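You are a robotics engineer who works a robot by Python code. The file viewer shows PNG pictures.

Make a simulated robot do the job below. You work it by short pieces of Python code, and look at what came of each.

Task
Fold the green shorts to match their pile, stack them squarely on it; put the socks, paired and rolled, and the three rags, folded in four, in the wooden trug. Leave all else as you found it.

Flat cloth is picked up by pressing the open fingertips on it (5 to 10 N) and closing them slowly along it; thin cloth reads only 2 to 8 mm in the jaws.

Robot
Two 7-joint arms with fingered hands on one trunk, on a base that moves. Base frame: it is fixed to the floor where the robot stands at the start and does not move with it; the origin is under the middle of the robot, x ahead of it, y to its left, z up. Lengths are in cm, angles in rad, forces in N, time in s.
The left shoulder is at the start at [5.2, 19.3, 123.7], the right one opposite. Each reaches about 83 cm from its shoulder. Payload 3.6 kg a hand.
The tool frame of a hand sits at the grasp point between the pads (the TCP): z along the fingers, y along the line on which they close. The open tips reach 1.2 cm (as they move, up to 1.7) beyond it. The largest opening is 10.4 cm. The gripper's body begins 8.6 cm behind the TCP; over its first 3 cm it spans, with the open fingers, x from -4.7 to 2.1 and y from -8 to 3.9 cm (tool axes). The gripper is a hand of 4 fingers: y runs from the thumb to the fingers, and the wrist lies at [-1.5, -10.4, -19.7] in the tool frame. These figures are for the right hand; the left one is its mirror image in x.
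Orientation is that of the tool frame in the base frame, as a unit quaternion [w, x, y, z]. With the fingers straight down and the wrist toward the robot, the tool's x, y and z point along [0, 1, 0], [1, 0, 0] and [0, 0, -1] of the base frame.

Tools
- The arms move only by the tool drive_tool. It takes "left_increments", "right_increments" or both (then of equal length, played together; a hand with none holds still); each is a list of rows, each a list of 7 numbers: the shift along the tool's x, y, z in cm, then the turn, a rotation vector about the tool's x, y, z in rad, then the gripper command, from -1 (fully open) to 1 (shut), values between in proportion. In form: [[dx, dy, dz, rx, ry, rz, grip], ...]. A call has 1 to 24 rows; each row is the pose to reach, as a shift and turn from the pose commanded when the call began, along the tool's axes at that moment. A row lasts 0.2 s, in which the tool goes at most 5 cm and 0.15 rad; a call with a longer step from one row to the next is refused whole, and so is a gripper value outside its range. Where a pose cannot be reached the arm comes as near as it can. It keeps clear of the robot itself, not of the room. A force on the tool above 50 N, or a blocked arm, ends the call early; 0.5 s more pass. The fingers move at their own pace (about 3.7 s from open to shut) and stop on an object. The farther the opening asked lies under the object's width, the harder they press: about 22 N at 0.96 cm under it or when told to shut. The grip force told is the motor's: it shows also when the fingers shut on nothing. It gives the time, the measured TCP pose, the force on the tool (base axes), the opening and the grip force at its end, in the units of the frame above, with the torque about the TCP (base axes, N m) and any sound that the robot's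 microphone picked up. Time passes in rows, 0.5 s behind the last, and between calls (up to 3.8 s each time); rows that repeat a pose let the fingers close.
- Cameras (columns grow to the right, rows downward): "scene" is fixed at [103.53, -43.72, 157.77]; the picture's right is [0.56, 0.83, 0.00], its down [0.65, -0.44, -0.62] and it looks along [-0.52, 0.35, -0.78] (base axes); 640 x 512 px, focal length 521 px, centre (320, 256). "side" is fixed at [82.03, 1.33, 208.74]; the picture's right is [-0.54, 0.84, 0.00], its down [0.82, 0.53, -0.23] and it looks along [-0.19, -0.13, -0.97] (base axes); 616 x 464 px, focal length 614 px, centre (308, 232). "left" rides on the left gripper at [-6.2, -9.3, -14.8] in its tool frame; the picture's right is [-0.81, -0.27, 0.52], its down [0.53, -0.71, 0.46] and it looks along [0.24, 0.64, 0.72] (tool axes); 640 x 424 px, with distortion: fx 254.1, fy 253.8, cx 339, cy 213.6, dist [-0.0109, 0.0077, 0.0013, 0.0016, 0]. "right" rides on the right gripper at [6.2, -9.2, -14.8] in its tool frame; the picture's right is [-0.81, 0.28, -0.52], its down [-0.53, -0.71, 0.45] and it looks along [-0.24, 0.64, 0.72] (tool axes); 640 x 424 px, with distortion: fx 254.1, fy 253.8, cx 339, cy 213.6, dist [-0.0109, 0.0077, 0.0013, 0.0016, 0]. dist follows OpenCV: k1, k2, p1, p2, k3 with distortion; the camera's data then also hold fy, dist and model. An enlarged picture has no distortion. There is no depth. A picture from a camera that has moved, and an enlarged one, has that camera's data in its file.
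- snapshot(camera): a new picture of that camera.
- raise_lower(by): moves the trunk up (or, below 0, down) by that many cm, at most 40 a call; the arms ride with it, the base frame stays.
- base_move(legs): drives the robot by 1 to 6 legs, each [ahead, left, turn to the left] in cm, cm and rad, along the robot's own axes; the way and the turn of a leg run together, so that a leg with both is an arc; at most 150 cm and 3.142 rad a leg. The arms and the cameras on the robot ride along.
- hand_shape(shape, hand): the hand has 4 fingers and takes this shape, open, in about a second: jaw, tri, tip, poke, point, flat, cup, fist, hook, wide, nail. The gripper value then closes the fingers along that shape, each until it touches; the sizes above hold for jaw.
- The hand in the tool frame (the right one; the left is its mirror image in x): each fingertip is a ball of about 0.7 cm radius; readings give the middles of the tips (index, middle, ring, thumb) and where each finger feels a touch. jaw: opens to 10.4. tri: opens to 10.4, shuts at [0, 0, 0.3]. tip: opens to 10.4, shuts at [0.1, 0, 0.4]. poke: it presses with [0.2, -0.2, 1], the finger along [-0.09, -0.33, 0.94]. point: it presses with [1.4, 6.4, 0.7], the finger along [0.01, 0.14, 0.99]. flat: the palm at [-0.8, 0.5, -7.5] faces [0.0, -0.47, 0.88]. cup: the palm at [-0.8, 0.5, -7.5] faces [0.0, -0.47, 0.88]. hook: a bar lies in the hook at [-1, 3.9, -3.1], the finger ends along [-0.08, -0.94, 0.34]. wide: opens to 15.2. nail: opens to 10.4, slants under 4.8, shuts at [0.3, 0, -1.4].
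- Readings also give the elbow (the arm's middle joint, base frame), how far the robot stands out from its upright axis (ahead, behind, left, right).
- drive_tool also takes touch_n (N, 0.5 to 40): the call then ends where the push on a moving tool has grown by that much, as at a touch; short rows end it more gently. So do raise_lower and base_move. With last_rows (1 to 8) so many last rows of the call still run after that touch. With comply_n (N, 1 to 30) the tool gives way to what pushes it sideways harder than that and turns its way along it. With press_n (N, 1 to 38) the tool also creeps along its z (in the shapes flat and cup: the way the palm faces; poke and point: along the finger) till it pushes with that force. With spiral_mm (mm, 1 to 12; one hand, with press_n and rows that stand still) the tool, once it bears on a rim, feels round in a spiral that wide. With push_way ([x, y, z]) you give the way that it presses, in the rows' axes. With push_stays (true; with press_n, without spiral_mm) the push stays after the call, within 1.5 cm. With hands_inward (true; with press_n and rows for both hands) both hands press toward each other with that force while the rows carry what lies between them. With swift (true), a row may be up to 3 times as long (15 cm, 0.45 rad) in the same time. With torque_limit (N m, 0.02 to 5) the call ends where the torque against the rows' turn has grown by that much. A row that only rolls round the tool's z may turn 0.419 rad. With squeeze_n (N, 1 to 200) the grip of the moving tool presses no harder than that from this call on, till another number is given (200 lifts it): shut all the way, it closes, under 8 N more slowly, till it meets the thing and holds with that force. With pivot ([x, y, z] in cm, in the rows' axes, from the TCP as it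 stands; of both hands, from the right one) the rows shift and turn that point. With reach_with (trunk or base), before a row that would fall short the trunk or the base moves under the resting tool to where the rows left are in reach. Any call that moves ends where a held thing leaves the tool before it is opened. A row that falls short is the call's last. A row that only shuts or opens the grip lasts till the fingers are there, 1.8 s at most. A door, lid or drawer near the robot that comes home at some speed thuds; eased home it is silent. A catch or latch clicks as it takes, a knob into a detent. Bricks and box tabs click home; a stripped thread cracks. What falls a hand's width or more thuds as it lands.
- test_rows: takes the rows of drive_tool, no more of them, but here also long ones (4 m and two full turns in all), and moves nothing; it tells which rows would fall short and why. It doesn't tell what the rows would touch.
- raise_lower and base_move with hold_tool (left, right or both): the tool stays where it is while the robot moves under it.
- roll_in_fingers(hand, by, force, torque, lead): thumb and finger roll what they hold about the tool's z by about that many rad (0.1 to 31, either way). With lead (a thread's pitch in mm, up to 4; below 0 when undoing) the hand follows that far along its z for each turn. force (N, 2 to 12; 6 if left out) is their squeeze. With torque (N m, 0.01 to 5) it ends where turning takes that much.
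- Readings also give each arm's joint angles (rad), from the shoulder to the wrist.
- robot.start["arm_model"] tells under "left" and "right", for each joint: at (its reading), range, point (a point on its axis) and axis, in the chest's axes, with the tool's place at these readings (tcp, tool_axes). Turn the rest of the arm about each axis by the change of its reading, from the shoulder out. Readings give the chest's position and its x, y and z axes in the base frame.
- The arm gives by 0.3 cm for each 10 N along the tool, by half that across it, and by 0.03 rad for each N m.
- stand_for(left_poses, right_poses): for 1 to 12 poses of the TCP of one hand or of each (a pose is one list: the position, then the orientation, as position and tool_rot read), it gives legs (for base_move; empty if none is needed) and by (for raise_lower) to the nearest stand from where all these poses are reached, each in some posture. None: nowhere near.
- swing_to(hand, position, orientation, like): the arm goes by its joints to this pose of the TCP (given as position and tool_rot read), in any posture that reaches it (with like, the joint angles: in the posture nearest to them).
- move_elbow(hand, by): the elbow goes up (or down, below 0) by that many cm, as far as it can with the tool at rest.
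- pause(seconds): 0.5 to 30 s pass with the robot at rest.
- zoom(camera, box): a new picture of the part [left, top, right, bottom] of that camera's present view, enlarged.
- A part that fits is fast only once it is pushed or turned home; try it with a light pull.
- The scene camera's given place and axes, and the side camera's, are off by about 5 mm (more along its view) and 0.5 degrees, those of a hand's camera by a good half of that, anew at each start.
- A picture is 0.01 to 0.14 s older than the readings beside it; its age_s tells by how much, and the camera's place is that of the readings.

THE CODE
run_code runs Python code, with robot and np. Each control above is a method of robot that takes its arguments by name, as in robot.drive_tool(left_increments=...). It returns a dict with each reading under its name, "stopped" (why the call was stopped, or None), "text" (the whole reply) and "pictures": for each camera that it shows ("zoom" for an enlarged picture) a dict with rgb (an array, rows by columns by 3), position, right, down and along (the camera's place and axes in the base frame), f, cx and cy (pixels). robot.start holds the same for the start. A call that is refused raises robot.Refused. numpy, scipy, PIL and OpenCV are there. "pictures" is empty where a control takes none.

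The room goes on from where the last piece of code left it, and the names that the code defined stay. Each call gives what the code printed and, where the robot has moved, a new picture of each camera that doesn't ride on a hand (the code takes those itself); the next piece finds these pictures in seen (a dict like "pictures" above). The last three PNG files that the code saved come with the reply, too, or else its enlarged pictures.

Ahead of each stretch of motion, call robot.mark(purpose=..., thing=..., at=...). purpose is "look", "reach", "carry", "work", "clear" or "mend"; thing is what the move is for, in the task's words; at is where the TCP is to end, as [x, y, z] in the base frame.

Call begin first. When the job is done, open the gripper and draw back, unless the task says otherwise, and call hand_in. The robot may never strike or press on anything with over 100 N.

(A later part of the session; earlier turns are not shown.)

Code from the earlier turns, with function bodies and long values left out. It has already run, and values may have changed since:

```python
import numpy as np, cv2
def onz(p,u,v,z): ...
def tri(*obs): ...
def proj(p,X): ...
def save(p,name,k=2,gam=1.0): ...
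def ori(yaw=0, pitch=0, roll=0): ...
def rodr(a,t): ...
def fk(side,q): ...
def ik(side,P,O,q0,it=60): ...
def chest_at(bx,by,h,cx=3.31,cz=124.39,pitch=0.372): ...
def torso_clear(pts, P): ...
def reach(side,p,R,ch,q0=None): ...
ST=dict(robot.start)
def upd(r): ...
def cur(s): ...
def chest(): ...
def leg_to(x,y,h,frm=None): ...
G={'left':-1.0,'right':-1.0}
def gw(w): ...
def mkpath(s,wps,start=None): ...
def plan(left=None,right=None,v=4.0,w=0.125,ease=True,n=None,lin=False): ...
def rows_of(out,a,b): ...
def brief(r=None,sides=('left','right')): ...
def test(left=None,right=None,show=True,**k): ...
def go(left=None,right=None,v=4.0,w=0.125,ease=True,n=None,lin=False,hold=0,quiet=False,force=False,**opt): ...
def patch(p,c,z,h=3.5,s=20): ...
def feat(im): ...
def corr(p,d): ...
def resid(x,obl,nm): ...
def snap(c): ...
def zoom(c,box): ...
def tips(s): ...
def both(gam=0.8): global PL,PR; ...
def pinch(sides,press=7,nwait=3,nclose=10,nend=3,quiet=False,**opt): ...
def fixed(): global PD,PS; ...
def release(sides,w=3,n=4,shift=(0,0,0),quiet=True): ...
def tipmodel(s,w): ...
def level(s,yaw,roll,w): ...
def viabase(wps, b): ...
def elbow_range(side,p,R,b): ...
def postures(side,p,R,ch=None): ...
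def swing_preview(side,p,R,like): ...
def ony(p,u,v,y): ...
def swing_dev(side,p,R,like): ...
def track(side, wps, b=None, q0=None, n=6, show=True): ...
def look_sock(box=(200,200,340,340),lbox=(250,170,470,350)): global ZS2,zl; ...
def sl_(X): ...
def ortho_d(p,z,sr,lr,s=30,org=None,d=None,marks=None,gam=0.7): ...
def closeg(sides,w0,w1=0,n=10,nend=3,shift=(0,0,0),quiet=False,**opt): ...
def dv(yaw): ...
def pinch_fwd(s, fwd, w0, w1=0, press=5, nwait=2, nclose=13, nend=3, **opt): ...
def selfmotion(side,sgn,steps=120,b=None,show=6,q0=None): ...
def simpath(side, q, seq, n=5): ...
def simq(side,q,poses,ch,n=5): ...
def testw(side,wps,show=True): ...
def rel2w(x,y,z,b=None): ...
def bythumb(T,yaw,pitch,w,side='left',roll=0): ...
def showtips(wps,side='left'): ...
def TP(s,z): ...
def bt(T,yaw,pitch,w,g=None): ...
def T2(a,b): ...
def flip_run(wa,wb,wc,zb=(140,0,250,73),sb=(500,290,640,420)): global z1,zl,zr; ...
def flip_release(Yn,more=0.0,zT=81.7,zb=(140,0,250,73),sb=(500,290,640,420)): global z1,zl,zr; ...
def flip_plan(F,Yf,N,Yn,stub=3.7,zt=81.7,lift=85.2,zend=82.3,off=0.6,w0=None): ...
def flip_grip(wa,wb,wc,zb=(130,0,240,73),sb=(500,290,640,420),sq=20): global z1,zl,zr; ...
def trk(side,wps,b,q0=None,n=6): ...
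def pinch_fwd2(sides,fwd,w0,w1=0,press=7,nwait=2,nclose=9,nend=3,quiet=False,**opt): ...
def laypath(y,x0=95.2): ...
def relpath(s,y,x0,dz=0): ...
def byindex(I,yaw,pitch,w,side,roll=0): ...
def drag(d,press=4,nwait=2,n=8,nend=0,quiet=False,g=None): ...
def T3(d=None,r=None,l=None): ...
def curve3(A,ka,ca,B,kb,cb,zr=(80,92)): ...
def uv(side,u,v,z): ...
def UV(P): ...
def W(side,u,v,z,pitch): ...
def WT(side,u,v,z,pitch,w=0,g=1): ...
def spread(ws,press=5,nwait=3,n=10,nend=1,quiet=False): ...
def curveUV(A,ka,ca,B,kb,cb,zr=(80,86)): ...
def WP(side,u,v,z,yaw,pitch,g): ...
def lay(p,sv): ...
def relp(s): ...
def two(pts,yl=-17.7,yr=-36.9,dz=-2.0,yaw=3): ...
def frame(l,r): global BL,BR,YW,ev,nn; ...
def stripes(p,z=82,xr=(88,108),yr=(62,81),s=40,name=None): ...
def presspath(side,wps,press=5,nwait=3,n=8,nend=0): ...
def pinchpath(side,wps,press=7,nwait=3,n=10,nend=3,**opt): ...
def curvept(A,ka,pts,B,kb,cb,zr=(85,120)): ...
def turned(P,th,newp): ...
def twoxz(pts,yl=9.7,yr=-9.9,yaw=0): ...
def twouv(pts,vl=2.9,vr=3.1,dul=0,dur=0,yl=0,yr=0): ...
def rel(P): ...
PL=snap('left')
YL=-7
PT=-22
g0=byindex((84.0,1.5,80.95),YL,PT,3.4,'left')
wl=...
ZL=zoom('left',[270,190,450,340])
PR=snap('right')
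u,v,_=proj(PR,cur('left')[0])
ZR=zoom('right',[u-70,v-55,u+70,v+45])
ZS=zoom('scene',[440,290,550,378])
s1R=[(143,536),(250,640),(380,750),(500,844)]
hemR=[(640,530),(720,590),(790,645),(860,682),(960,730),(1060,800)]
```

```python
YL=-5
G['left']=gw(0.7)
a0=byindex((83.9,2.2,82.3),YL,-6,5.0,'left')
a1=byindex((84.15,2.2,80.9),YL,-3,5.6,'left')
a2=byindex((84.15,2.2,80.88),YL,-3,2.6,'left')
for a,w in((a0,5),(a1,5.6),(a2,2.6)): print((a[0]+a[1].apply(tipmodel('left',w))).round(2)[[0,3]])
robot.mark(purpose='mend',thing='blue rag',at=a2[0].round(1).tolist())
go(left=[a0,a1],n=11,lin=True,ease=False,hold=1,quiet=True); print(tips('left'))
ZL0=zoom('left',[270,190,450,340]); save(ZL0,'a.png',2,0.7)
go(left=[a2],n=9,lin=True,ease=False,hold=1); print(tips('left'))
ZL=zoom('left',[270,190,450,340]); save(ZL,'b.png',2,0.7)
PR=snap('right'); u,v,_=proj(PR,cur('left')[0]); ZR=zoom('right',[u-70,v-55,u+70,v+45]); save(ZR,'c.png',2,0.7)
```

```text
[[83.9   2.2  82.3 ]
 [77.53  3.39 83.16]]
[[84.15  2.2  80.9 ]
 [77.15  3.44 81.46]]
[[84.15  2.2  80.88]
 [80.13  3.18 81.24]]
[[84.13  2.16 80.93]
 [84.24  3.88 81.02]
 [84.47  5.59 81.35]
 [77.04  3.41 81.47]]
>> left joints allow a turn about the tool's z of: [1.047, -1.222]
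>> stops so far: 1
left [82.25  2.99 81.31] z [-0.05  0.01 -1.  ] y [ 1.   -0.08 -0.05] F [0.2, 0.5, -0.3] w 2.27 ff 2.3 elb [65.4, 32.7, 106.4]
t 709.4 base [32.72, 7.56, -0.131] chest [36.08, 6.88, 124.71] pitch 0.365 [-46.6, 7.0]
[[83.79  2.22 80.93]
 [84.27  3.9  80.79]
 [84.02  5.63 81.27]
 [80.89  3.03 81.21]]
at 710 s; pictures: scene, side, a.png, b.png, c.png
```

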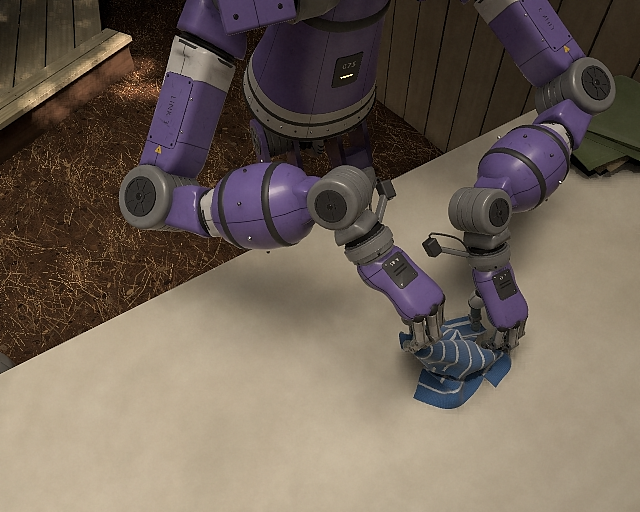

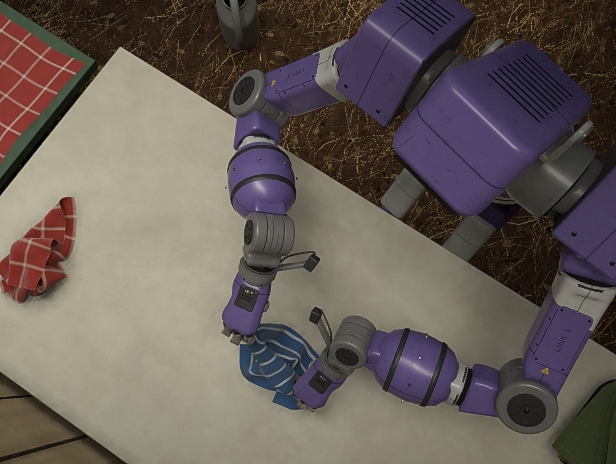

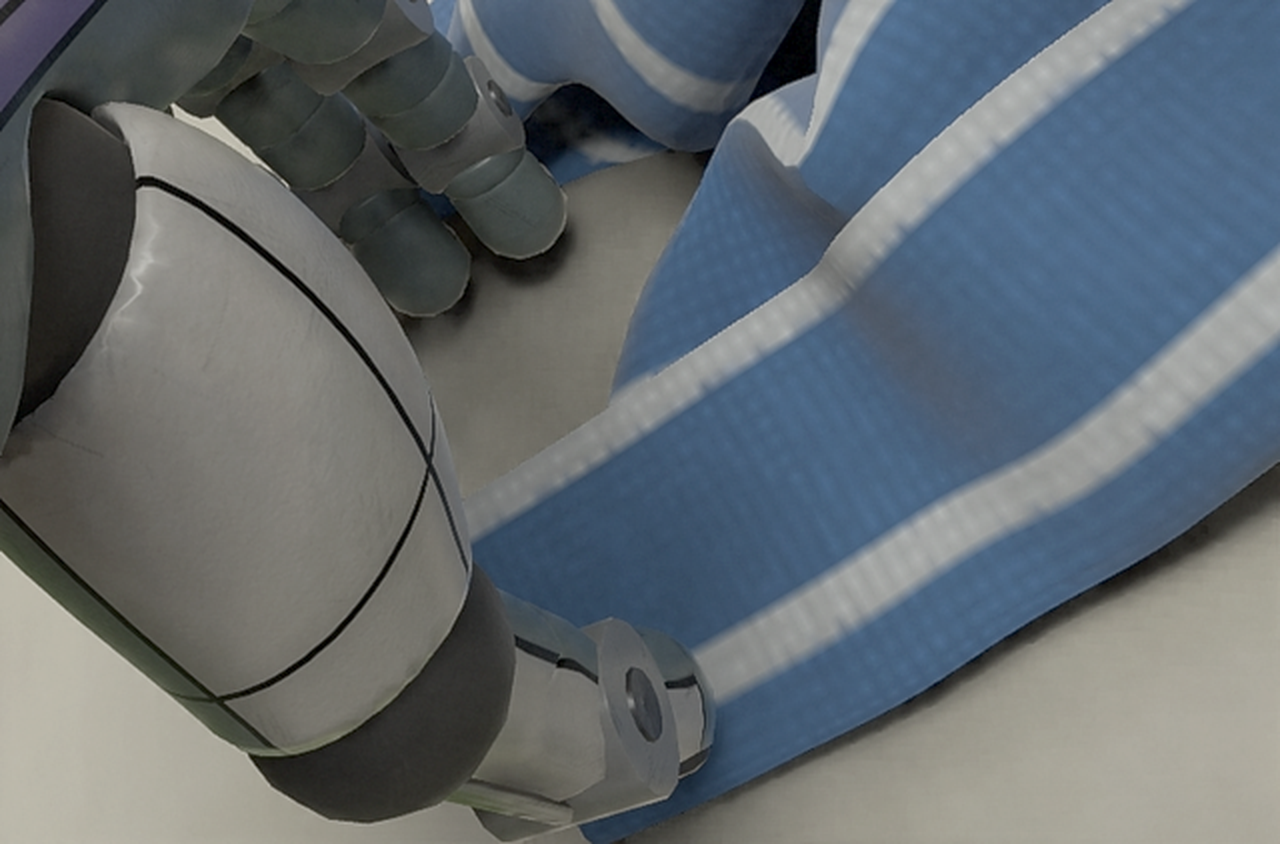

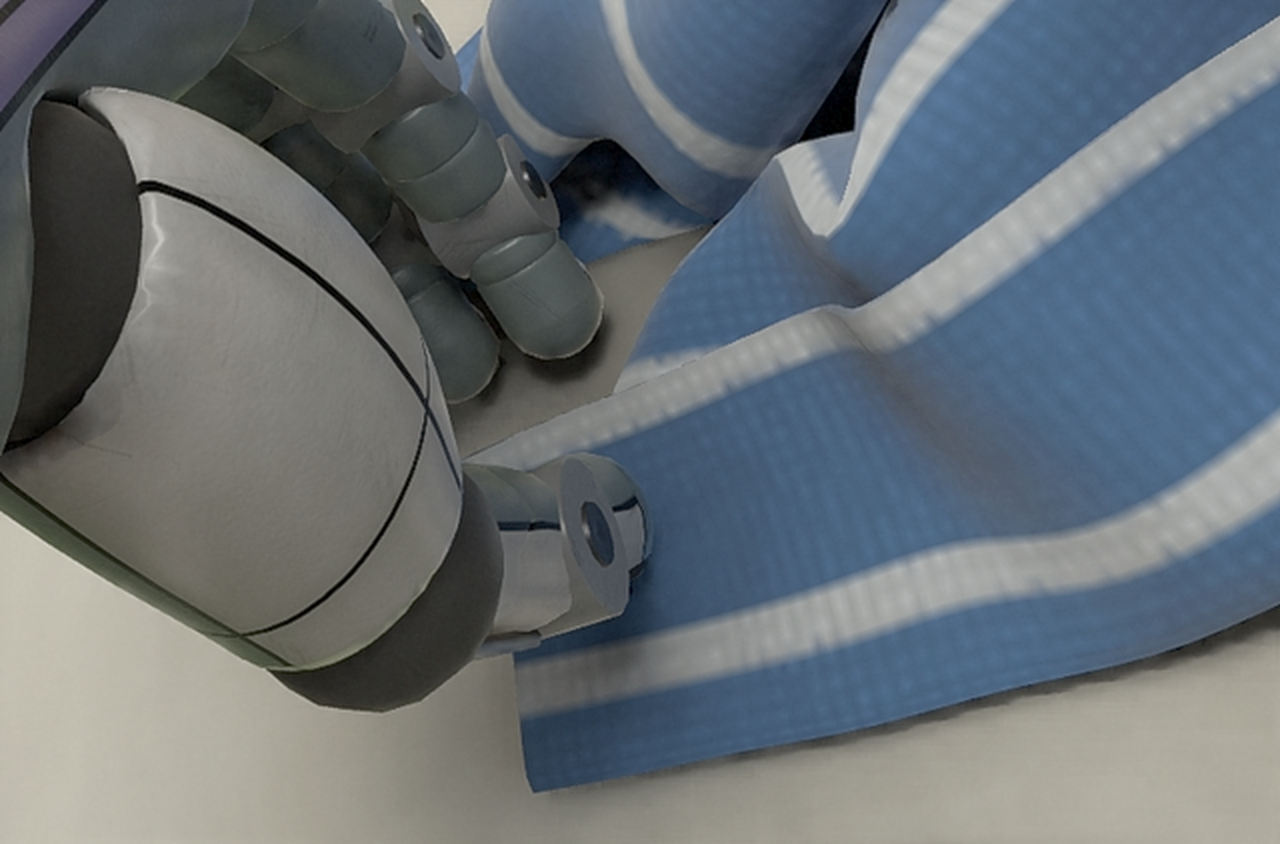

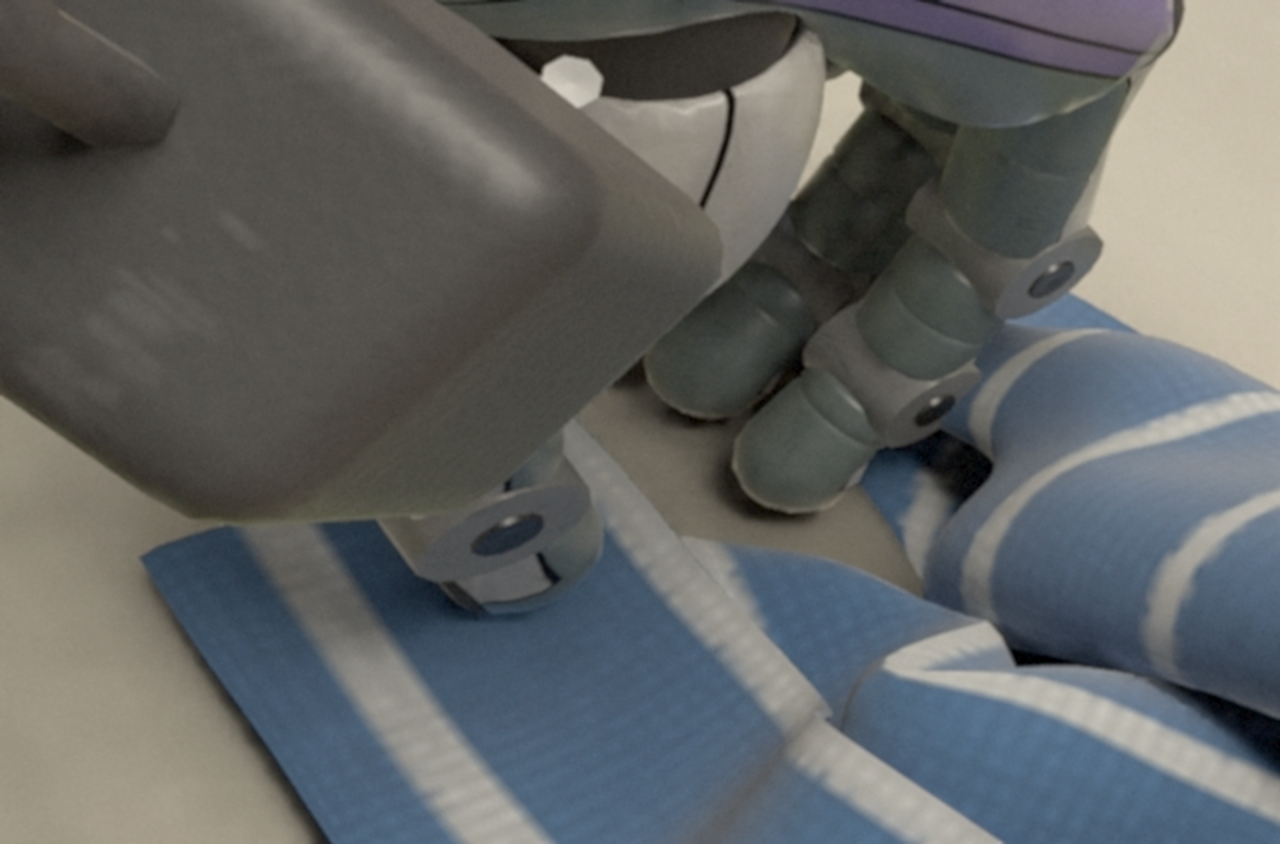

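```python
a0=byindex((84.3,2.2,81.3),YL,-13,2.7,'left',roll=-5)
a1=byindex((84.7,2.0,81.6),YL,-22,3.6,'left',roll=-12)
print((a1[0]+a1[1].apply(tipmodel('left',3.6))).round(2))
robot.mark(purpose='mend',thing='blue rag',at=a1[0].round(1).tolist())
go(left=[a0,a1],right=[(np.array([81.5,-11.9,95.8]),ori(8,13),1),(np.array([83,-11.9,99.2]),ori(5,15),1)],n=9)
print(tips('left'))
ZL=zoom('left',[270,170,470,340]); save(ZL,'a.png',2,0.7)
PR=snap('right'); u,v,_=proj(PR,cur('left')[0]); ZR=zoom('right',[u-60,v-45,u+60,v+40]); save(ZR,'b.png',2,0.7)
ZS=zoom('scene',[430,280,560,384]); save(ZS,'c.png',2,0.7)
```

```text
[[84.7   2.   81.6 ]
 [84.71  3.72 81.27]
 [84.91  5.33 81.27]
 [80.06  3.06 83.53]]
>> left joints allow a turn about the tool's z of: [1.745, -1.571]
>> right joints allow a turn about the tool's z of: [1.571, -3.84]
>> stops so far: 1
left [82.43  2.92 82.78] z [-0.38 -0.17 -0.91] y [ 0.92 -0.08 -0.37] F [0.5, 0.5, -0.1] w 3.56 ff 0.0 elb [65.9, 33.6, 107.5]
right [ 83.01 -11.91  99.16] z [ 0.26  0.03 -0.97] y [0.96 0.08 0.26] F [0.3, -0.1, -0.5] w 0.58 ff 14.2 elb [48.2, -31.4, 102.6]
t 711.8 base [32.72, 7.56, -0.131] chest [36.08, 6.87, 124.71] pitch 0.365 [-46.6, 7.0]
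[[84.59  2.04 81.61]
 [84.6   3.75 81.26]
 [84.75  5.48 81.31]
 [80.05  3.16 83.44]]
at 712 s; pictures: scene, side, a.png, b.png, c.png
```

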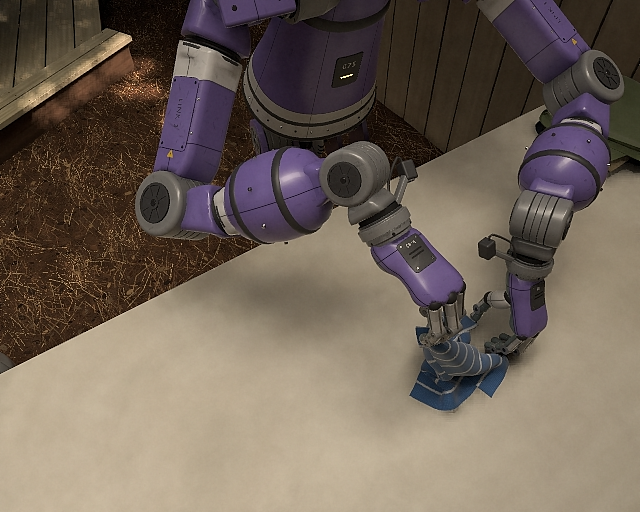

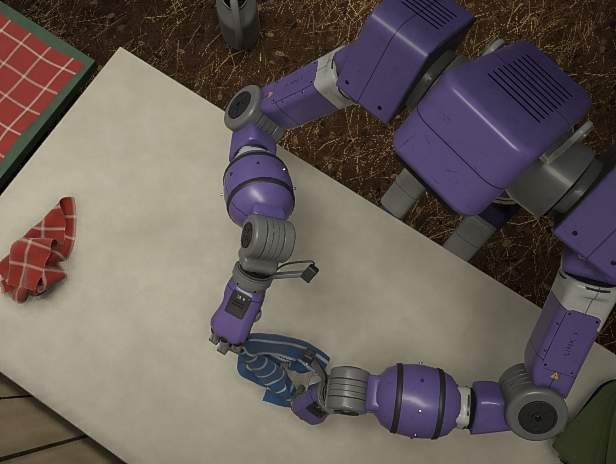

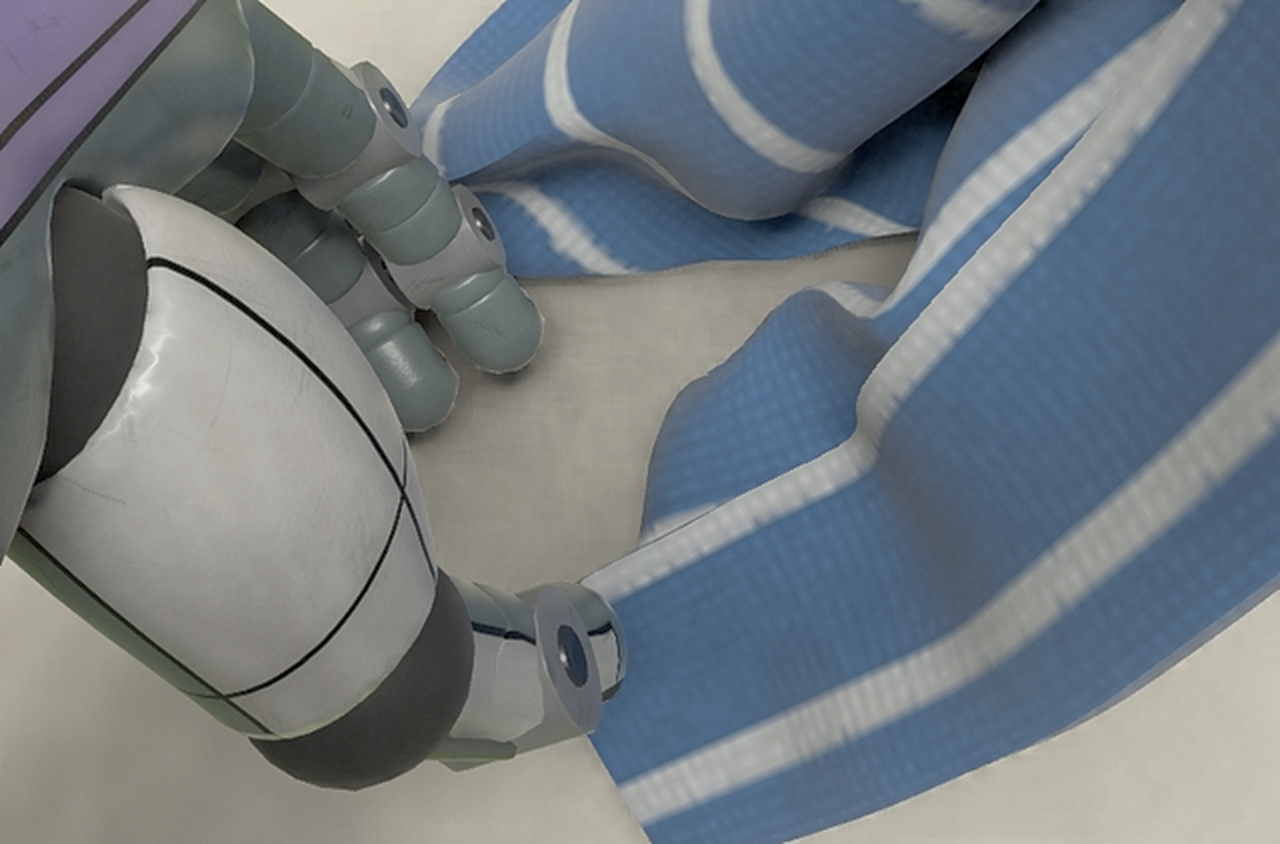

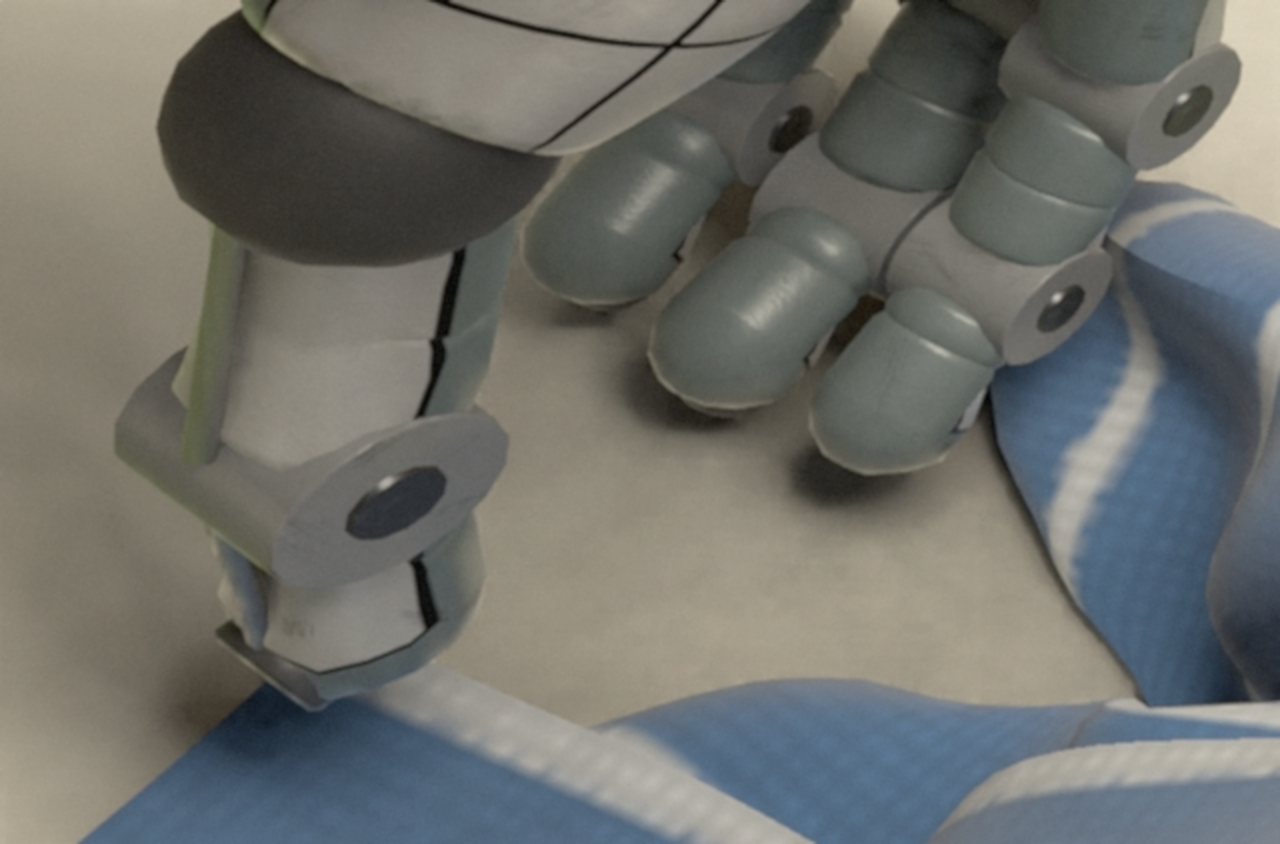

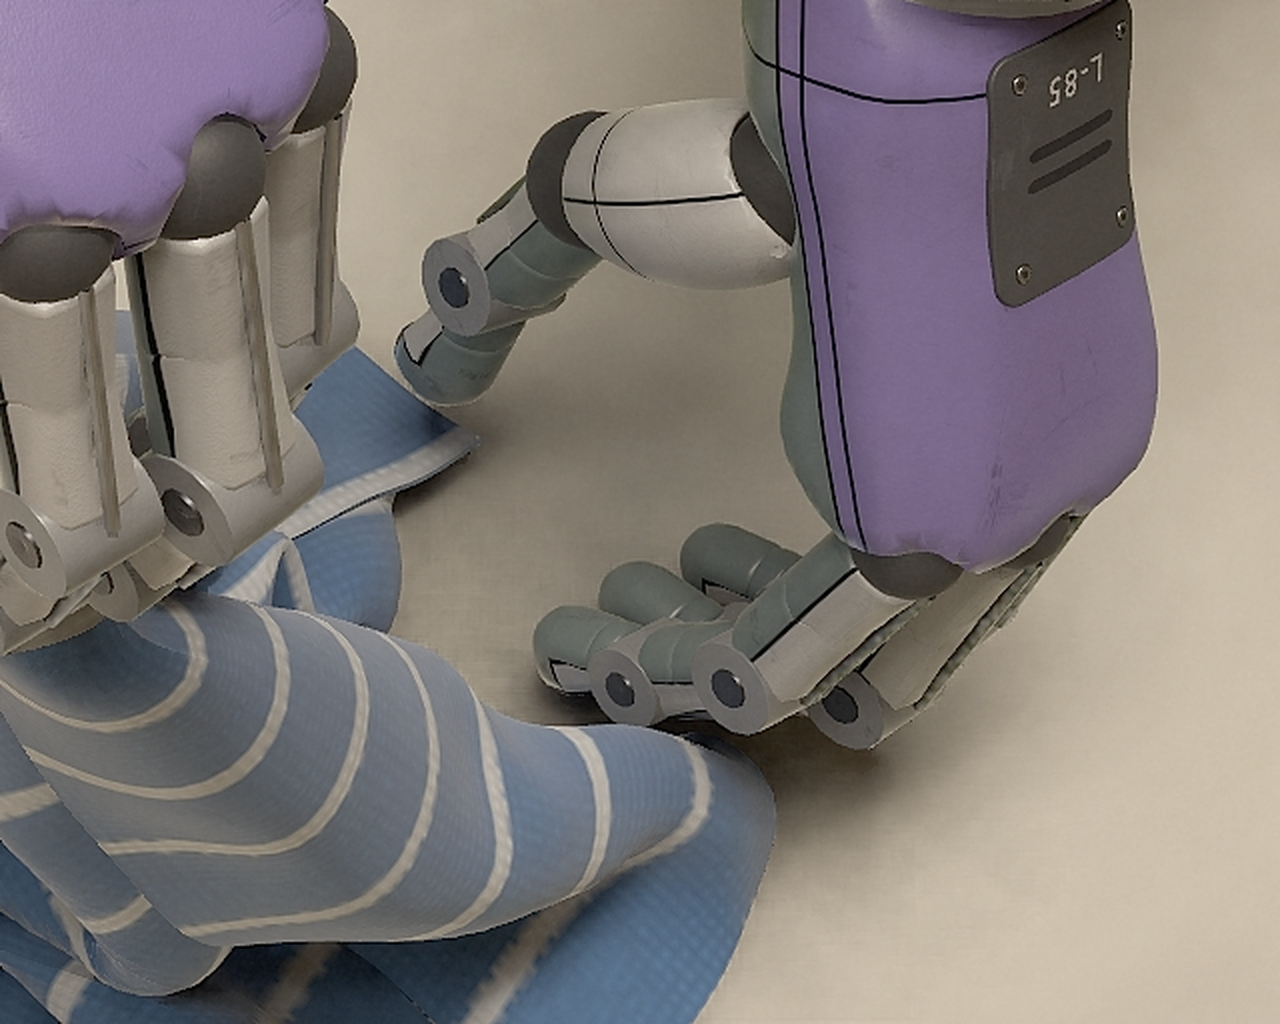

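```python
ZR=zoom('right',[u-60,v-10,u+70,v+76]); save(ZR,'a.png',2,0.7)
hemS=[(485,440),(470,455),(430,476),(385,494),(330,520),(285,543)]
H=curvept(ZL,2,[(583,580),(640,547),(700,514),(760,484),(820,455),(853,435)],ZS,2,hemS,(80,86))
print('under rim',[onz(ZL,a/2,b/2,80.4).round(1) for a,b in[(640,540),(655,440),(690,385),(760,320)]])
print('lobe2 rim',[onz(ZL,a/2,b/2,80.3).round(1) for a,b in[(520,280),(630,275),(800,258),(915,232)]])
ZD=zoom('side',[230,320,350,410]); save(ZD,'b.png',2,0.7)
```

```text
[80.71  2.86 80.79] 0.1
[80.7   1.8  81.28] 0.2
[80.68  0.77 81.57] 0.1
[80.63 -0.21 81.76] 0.2
[80.54 -1.12 82.45] 9.7
[80.53 -1.59 83.09] 17.1
under rim [array([80.8,  1.8, 80.4]), array([82.1,  0.8, 80.4]), array([82.6, -0.1, 80.4]), array([82.9, -1.6, 80.4])]
lobe2 rim [array([85.5,  1.5, 80.3]), array([84.6, -0.1, 80.3]), array([83.5, -2.7, 80.3]), array([82.9, -4.4, 80.3])]
at 712 s; pictures: a.png, b.png
```

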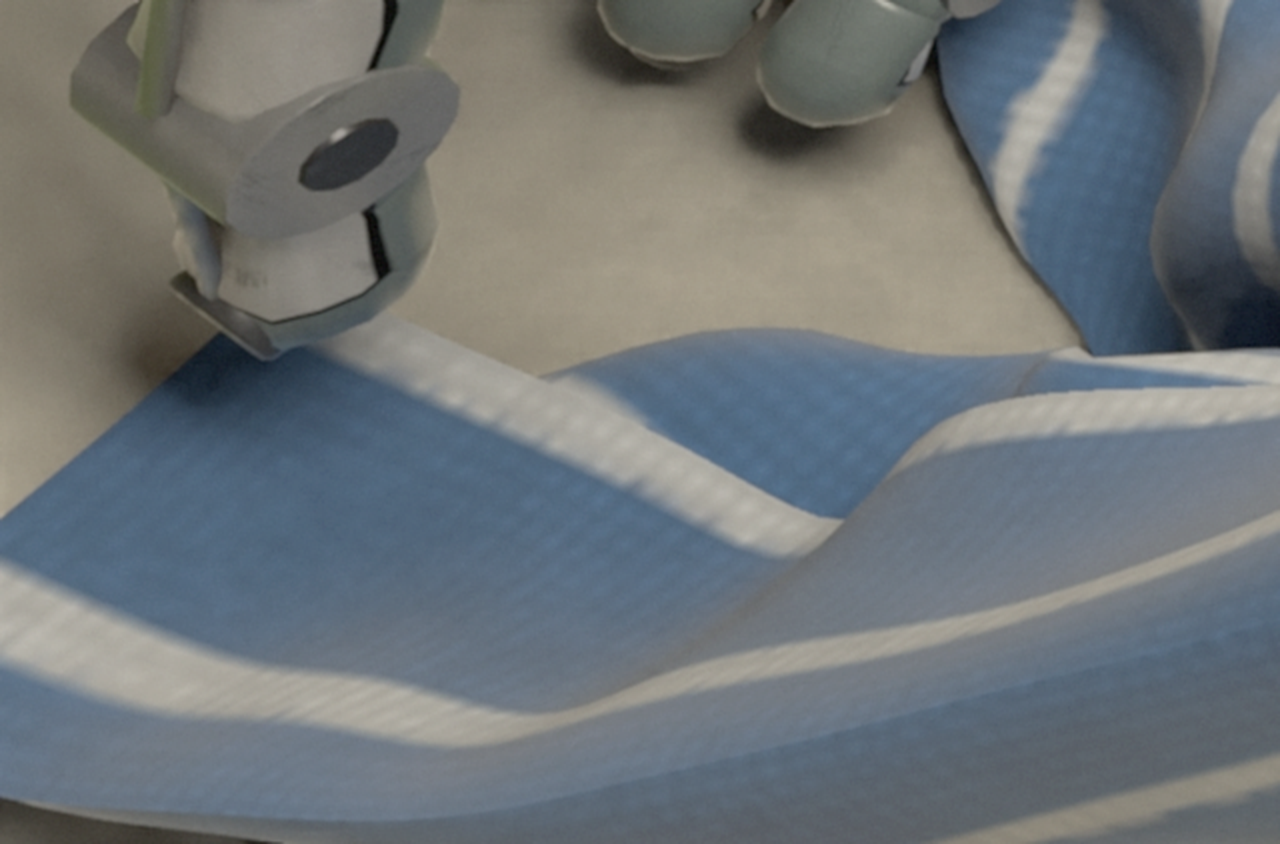

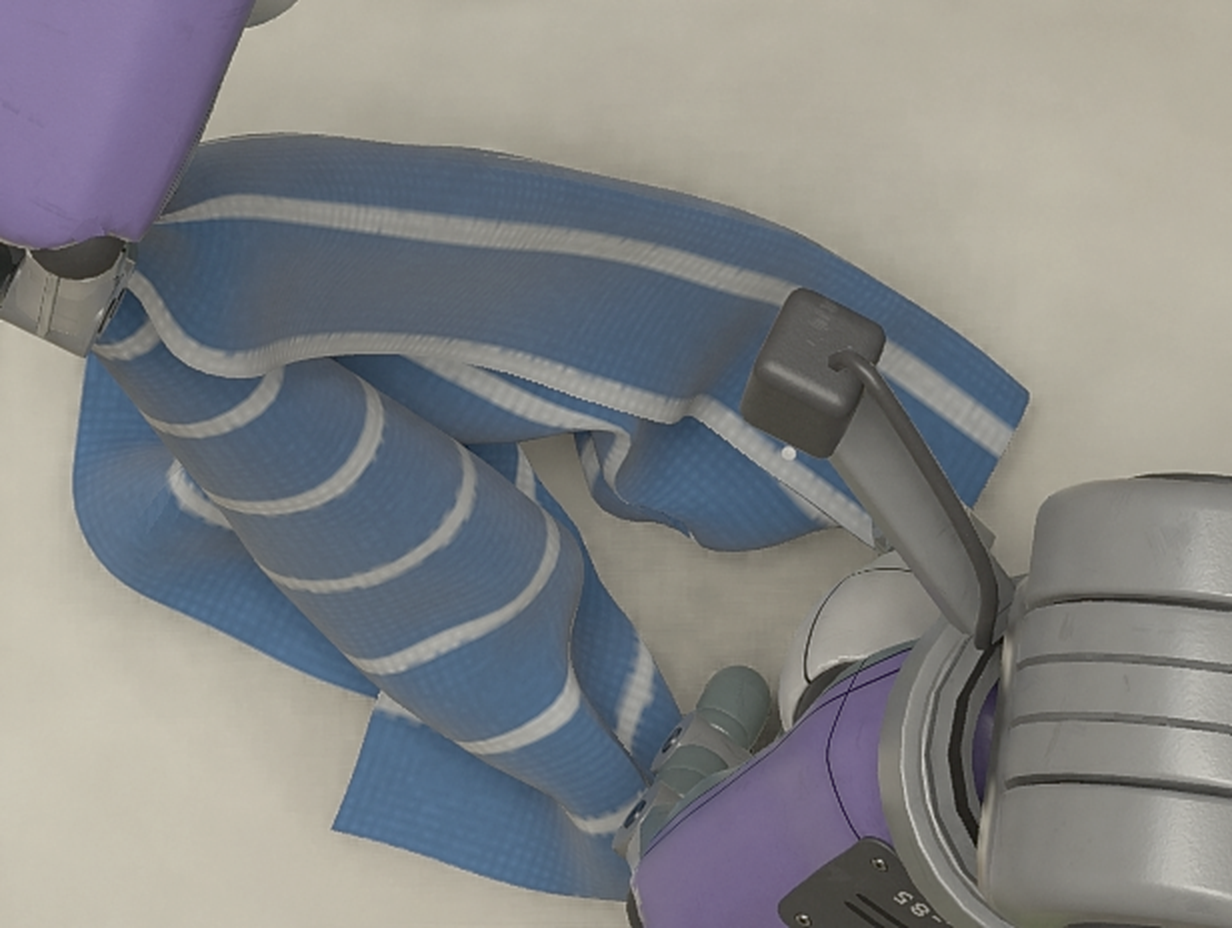

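```python
wr=[(np.array([83,-7,105.5]),ori(20,20),1),(np.array([83.5,-2,109.5]),ori(38,24),1),(np.array([84.5,3,106.5]),ori(50,25),1),(np.array([85.5,12,105.9]),ori(55,25),1)]
wl=[(np.array([83.5,10,86.5]),ori(-8,-16,-26),gw(3.4)),(np.array([86,17,89]),ori(-14,-8,-40),gw(3.4)),(np.array([88.5,22,89]),ori(-20,-2,-48),gw(3.4)),(np.array([91,28,88.5]),ori(-25,0,-52),gw(3.4))]
track('right',wr); track('left',wl)
print(test(wl,wr,v=2.2))
```

```text
[ 83.  -7. 106.] err 0.0 [ 1.02  0.61 -0.57  2.19  0.61 -1.31  0.46] elb [ 51. -31. 105.] marg 0.32
[ 84.  -2. 110.] err 0.0 [ 1.14  0.57 -0.59  2.09  0.91 -1.19  0.2 ] elb [ 54. -31. 106.] marg 0.42
[ 84.   3. 106.] err 0.0 [ 1.15  0.48 -0.67  1.93  1.04 -1.07 -0.05] elb [ 55. -28. 105.] marg 0.58
[ 86.  12. 106.] err 0.0 [ 1.23  0.26 -0.79  1.78  0.96 -1.05 -0.06] elb [ 59. -22. 106.] marg 0.67
[84. 10. 86.] err 0.0 [ 1.21  0.78 -1.16  1.73  1.   -0.97  1.08] elb [ 62.  43. 109.] marg 0.79
[86 17 89] err 0.0 [ 1.1   0.98 -1.04  1.62  1.54 -0.66  0.5 ] elb [ 58.  48. 111.] marg 0.89
[88. 22. 89.] err 0.0 [ 1.    0.92 -0.82  1.29  2.04 -0.82 -0.17] elb [ 57.  47. 109.] marg 0.82
[91. 28. 88.] err 0.0 [ 1.14  0.77 -0.75  0.74  2.17 -1.21 -0.55] elb [ 61.  43. 108.] marg 0.69
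N 16 | every row is in reach
True
at 712 s; pictures: scene, side
```

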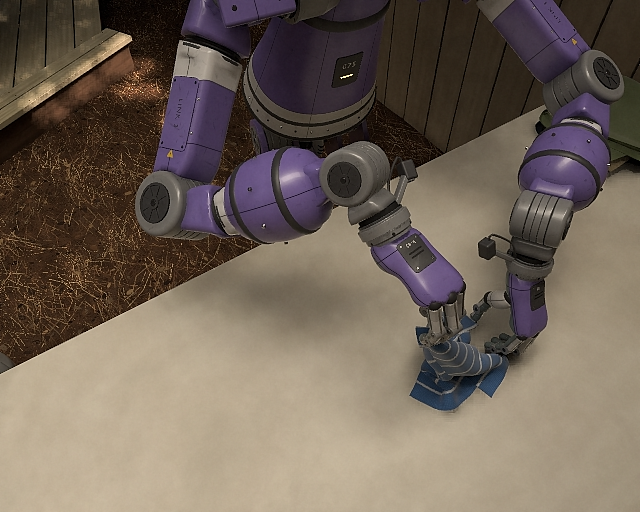

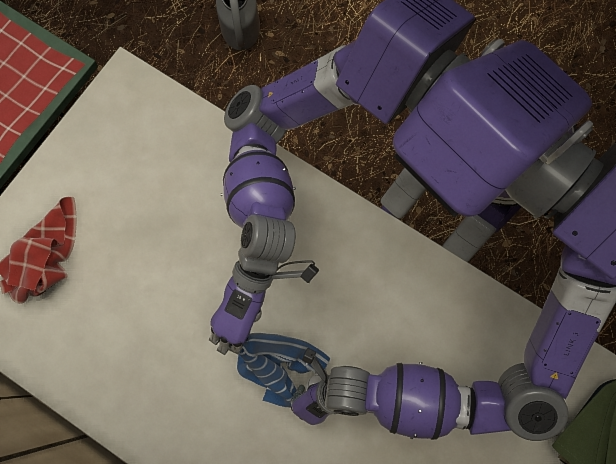

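```python
wr=[(np.array([83,-8.5,105.5]),ori(20,20),1),(np.array([83.5,-5,109.5]),ori(38,24),1),(np.array([84.5,-0.5,106.5]),ori(50,25),1),(np.array([85.5,8,105.9]),ori(55,25),1)]
wl=[(np.array([83.5,9,86.5]),ori(-8,-16,-24),gw(3.4)),(np.array([86,14.5,88.5]),ori(-14,-8,-38),gw(3.4)),(np.array([88.5,19,88.5]),ori(-20,-2,-46),gw(3.4)),(np.array([90.5,22.5,88.]),ori(-25,0,-50),gw(3.4))]
robot.mark(purpose='mend',thing='blue rag',at=[85.5,8,105.9])
go(wl,wr,v=2.0)
both(); fixed()
ZS=zoom('scene',[430,215,640,385]); save(ZS,'c.png',2,0.7)
```

```text
>> left joints allow a turn about the tool's z of: [0.349, -2.094]
>> right joints allow a turn about the tool's z of: [1.745, -2.967]
>> stops so far: 1
left [90.54 22.45 88.03] z [-0.32 -0.69 -0.64] y [ 0.91 -0.42  0.  ] F [-0.2, 0.1, 0.1] w 3.56 ff 0.1 elb [60.0, 43.6, 107.3]
right [ 85.45   8.03 105.85] z [ 0.24  0.34 -0.91] y [0.52 0.74 0.42] F [0.3, -0.4, -0.6] w 0.58 ff 14.1 elb [57.7, -24.5, 105.5]
t 715.7 base [32.72, 7.56, -0.131] chest [36.08, 6.88, 124.69] pitch 0.365 [-46.6, 7.0]
at 717 s; pictures: scene, side, a.png, b.png, c.png
```

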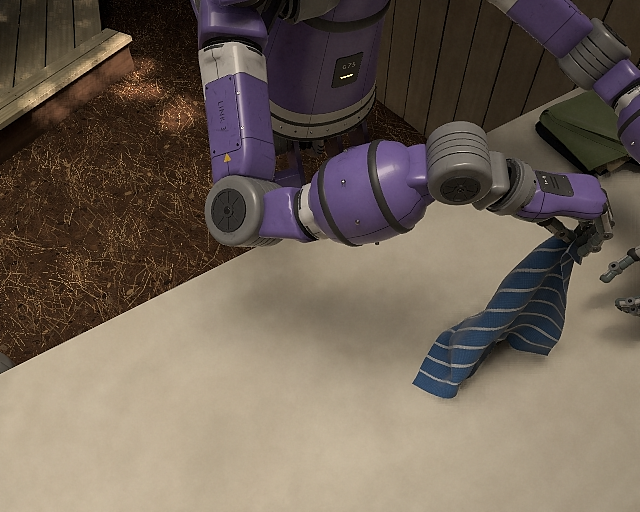

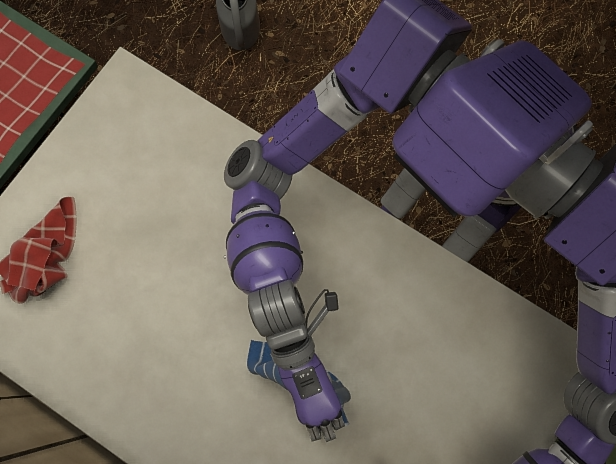

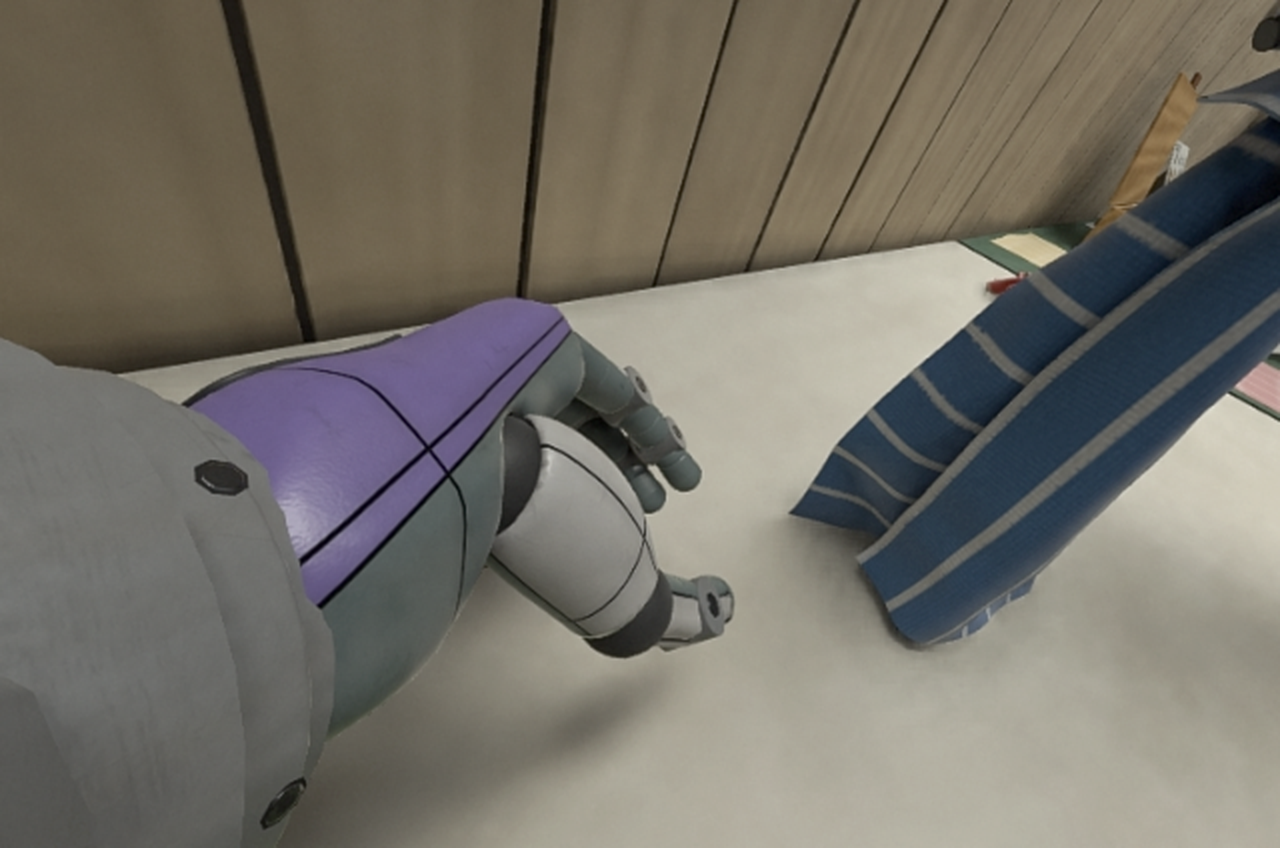

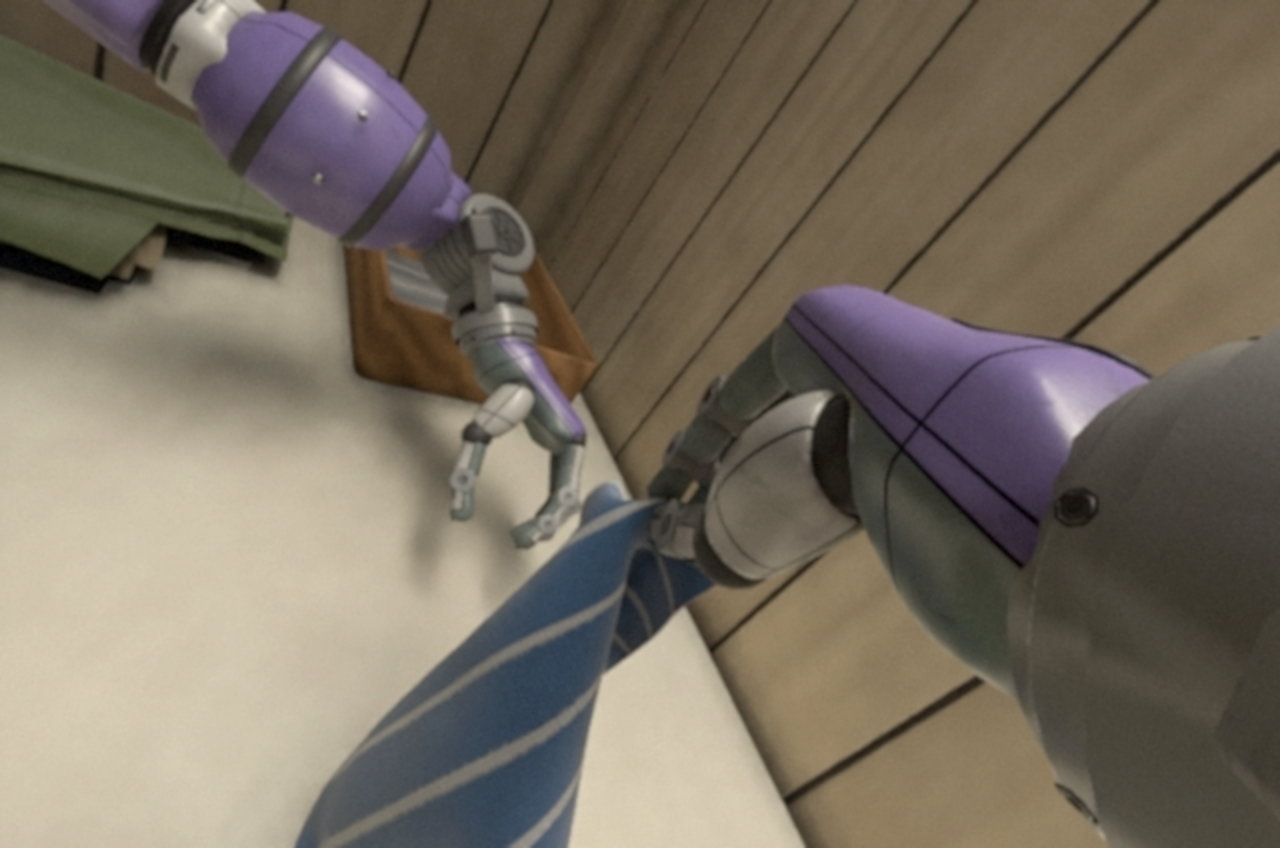

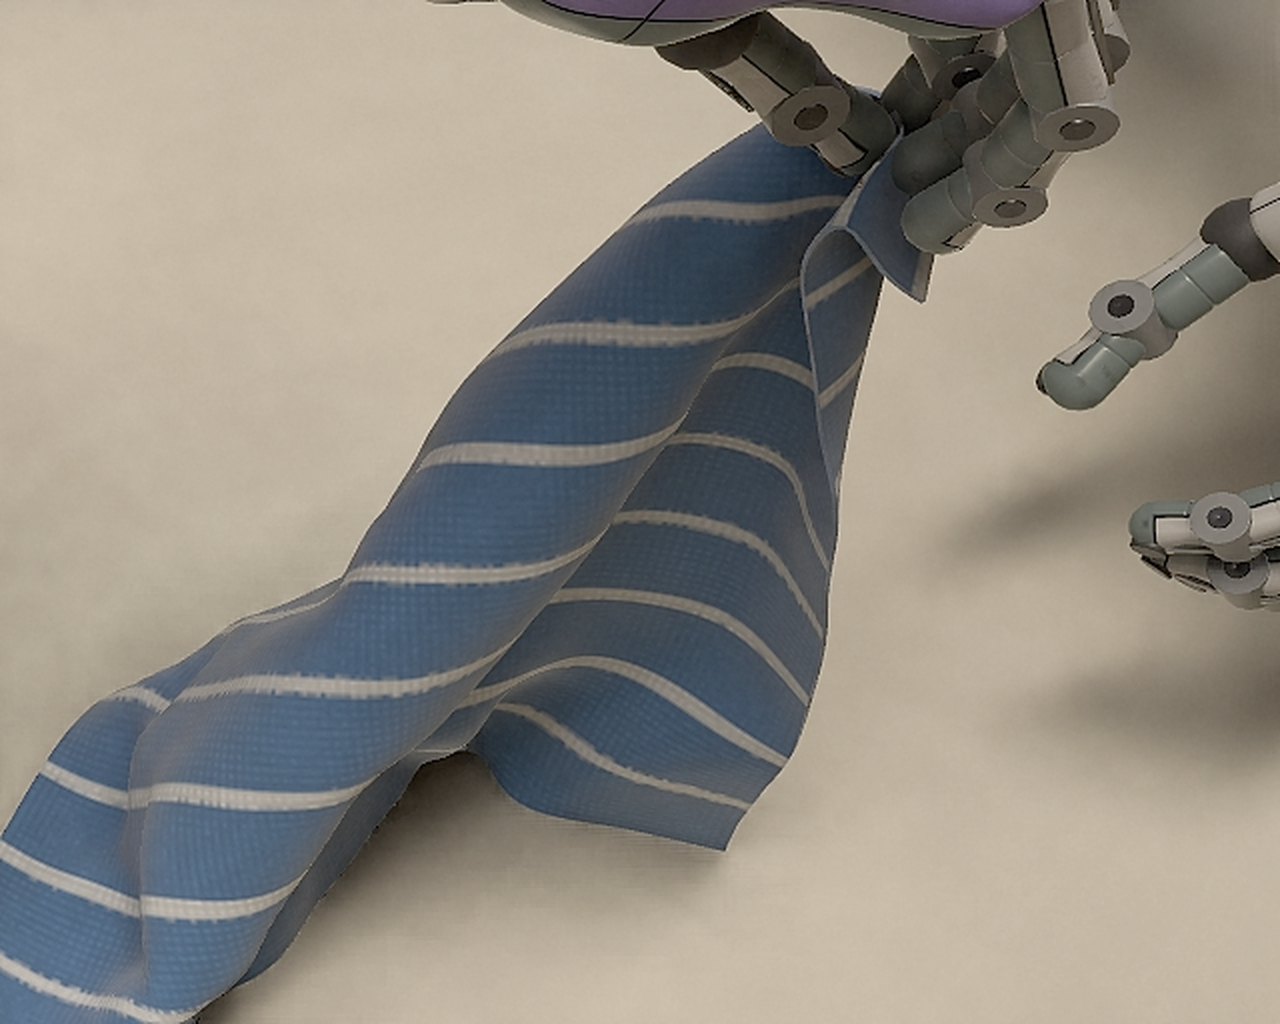

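```python
ZL=zoom('left',[380,190,560,335]); save(ZL,'a.png',2,0.6)
ZD=zoom('side',[290,360,370,430]); save(ZD,'b.png',2,0.6)
print('b4',tri((ZS,726/2,851/2),(PL,790/2,513/2)))
print('b4 s',tri((ZS,750/2,805/2),(PL,811/2,485/2)),tri((ZS,785/2,765/2),(PL,835/2,447/2)))
for z in (81,81.5,82,82.5): print(z,[onz(PL,a/2,b/2,z).round(1) for a,b in[(857,560),(889,607),(920,645),(880,535)]])
```

```text
b4 (array([91.05,  9.73, 80.09]), [0.15, 0.15])
b4 s (array([90.98,  9.52, 82.72]), [0.08, 0.08]) (array([91.21,  9.14, 85.6 ]), [0.07, 0.07])
81 [array([86.3,  9.6, 81. ]), array([83.5, 10.5, 81. ]), array([81.3, 10.9, 81. ]), array([86.5,  6.5, 81. ])]
81.5 [array([86.3, 10.1, 81.5]), array([83.6, 11. , 81.5]), array([81.4, 11.4, 81.5]), array([86.4,  7.1, 81.5])]
82 [array([86.3, 10.7, 82. ]), array([83.6, 11.6, 82. ]), array([81.5, 11.9, 82. ]), array([86.4,  7.7, 82. ])]
82.5 [array([86.3, 11.2, 82.5]), array([83.7, 12.1, 82.5]), array([81.6, 12.5, 82.5]), array([86.4,  8.3, 82.5])]
at 719 s; pictures: a.png, b.png
```

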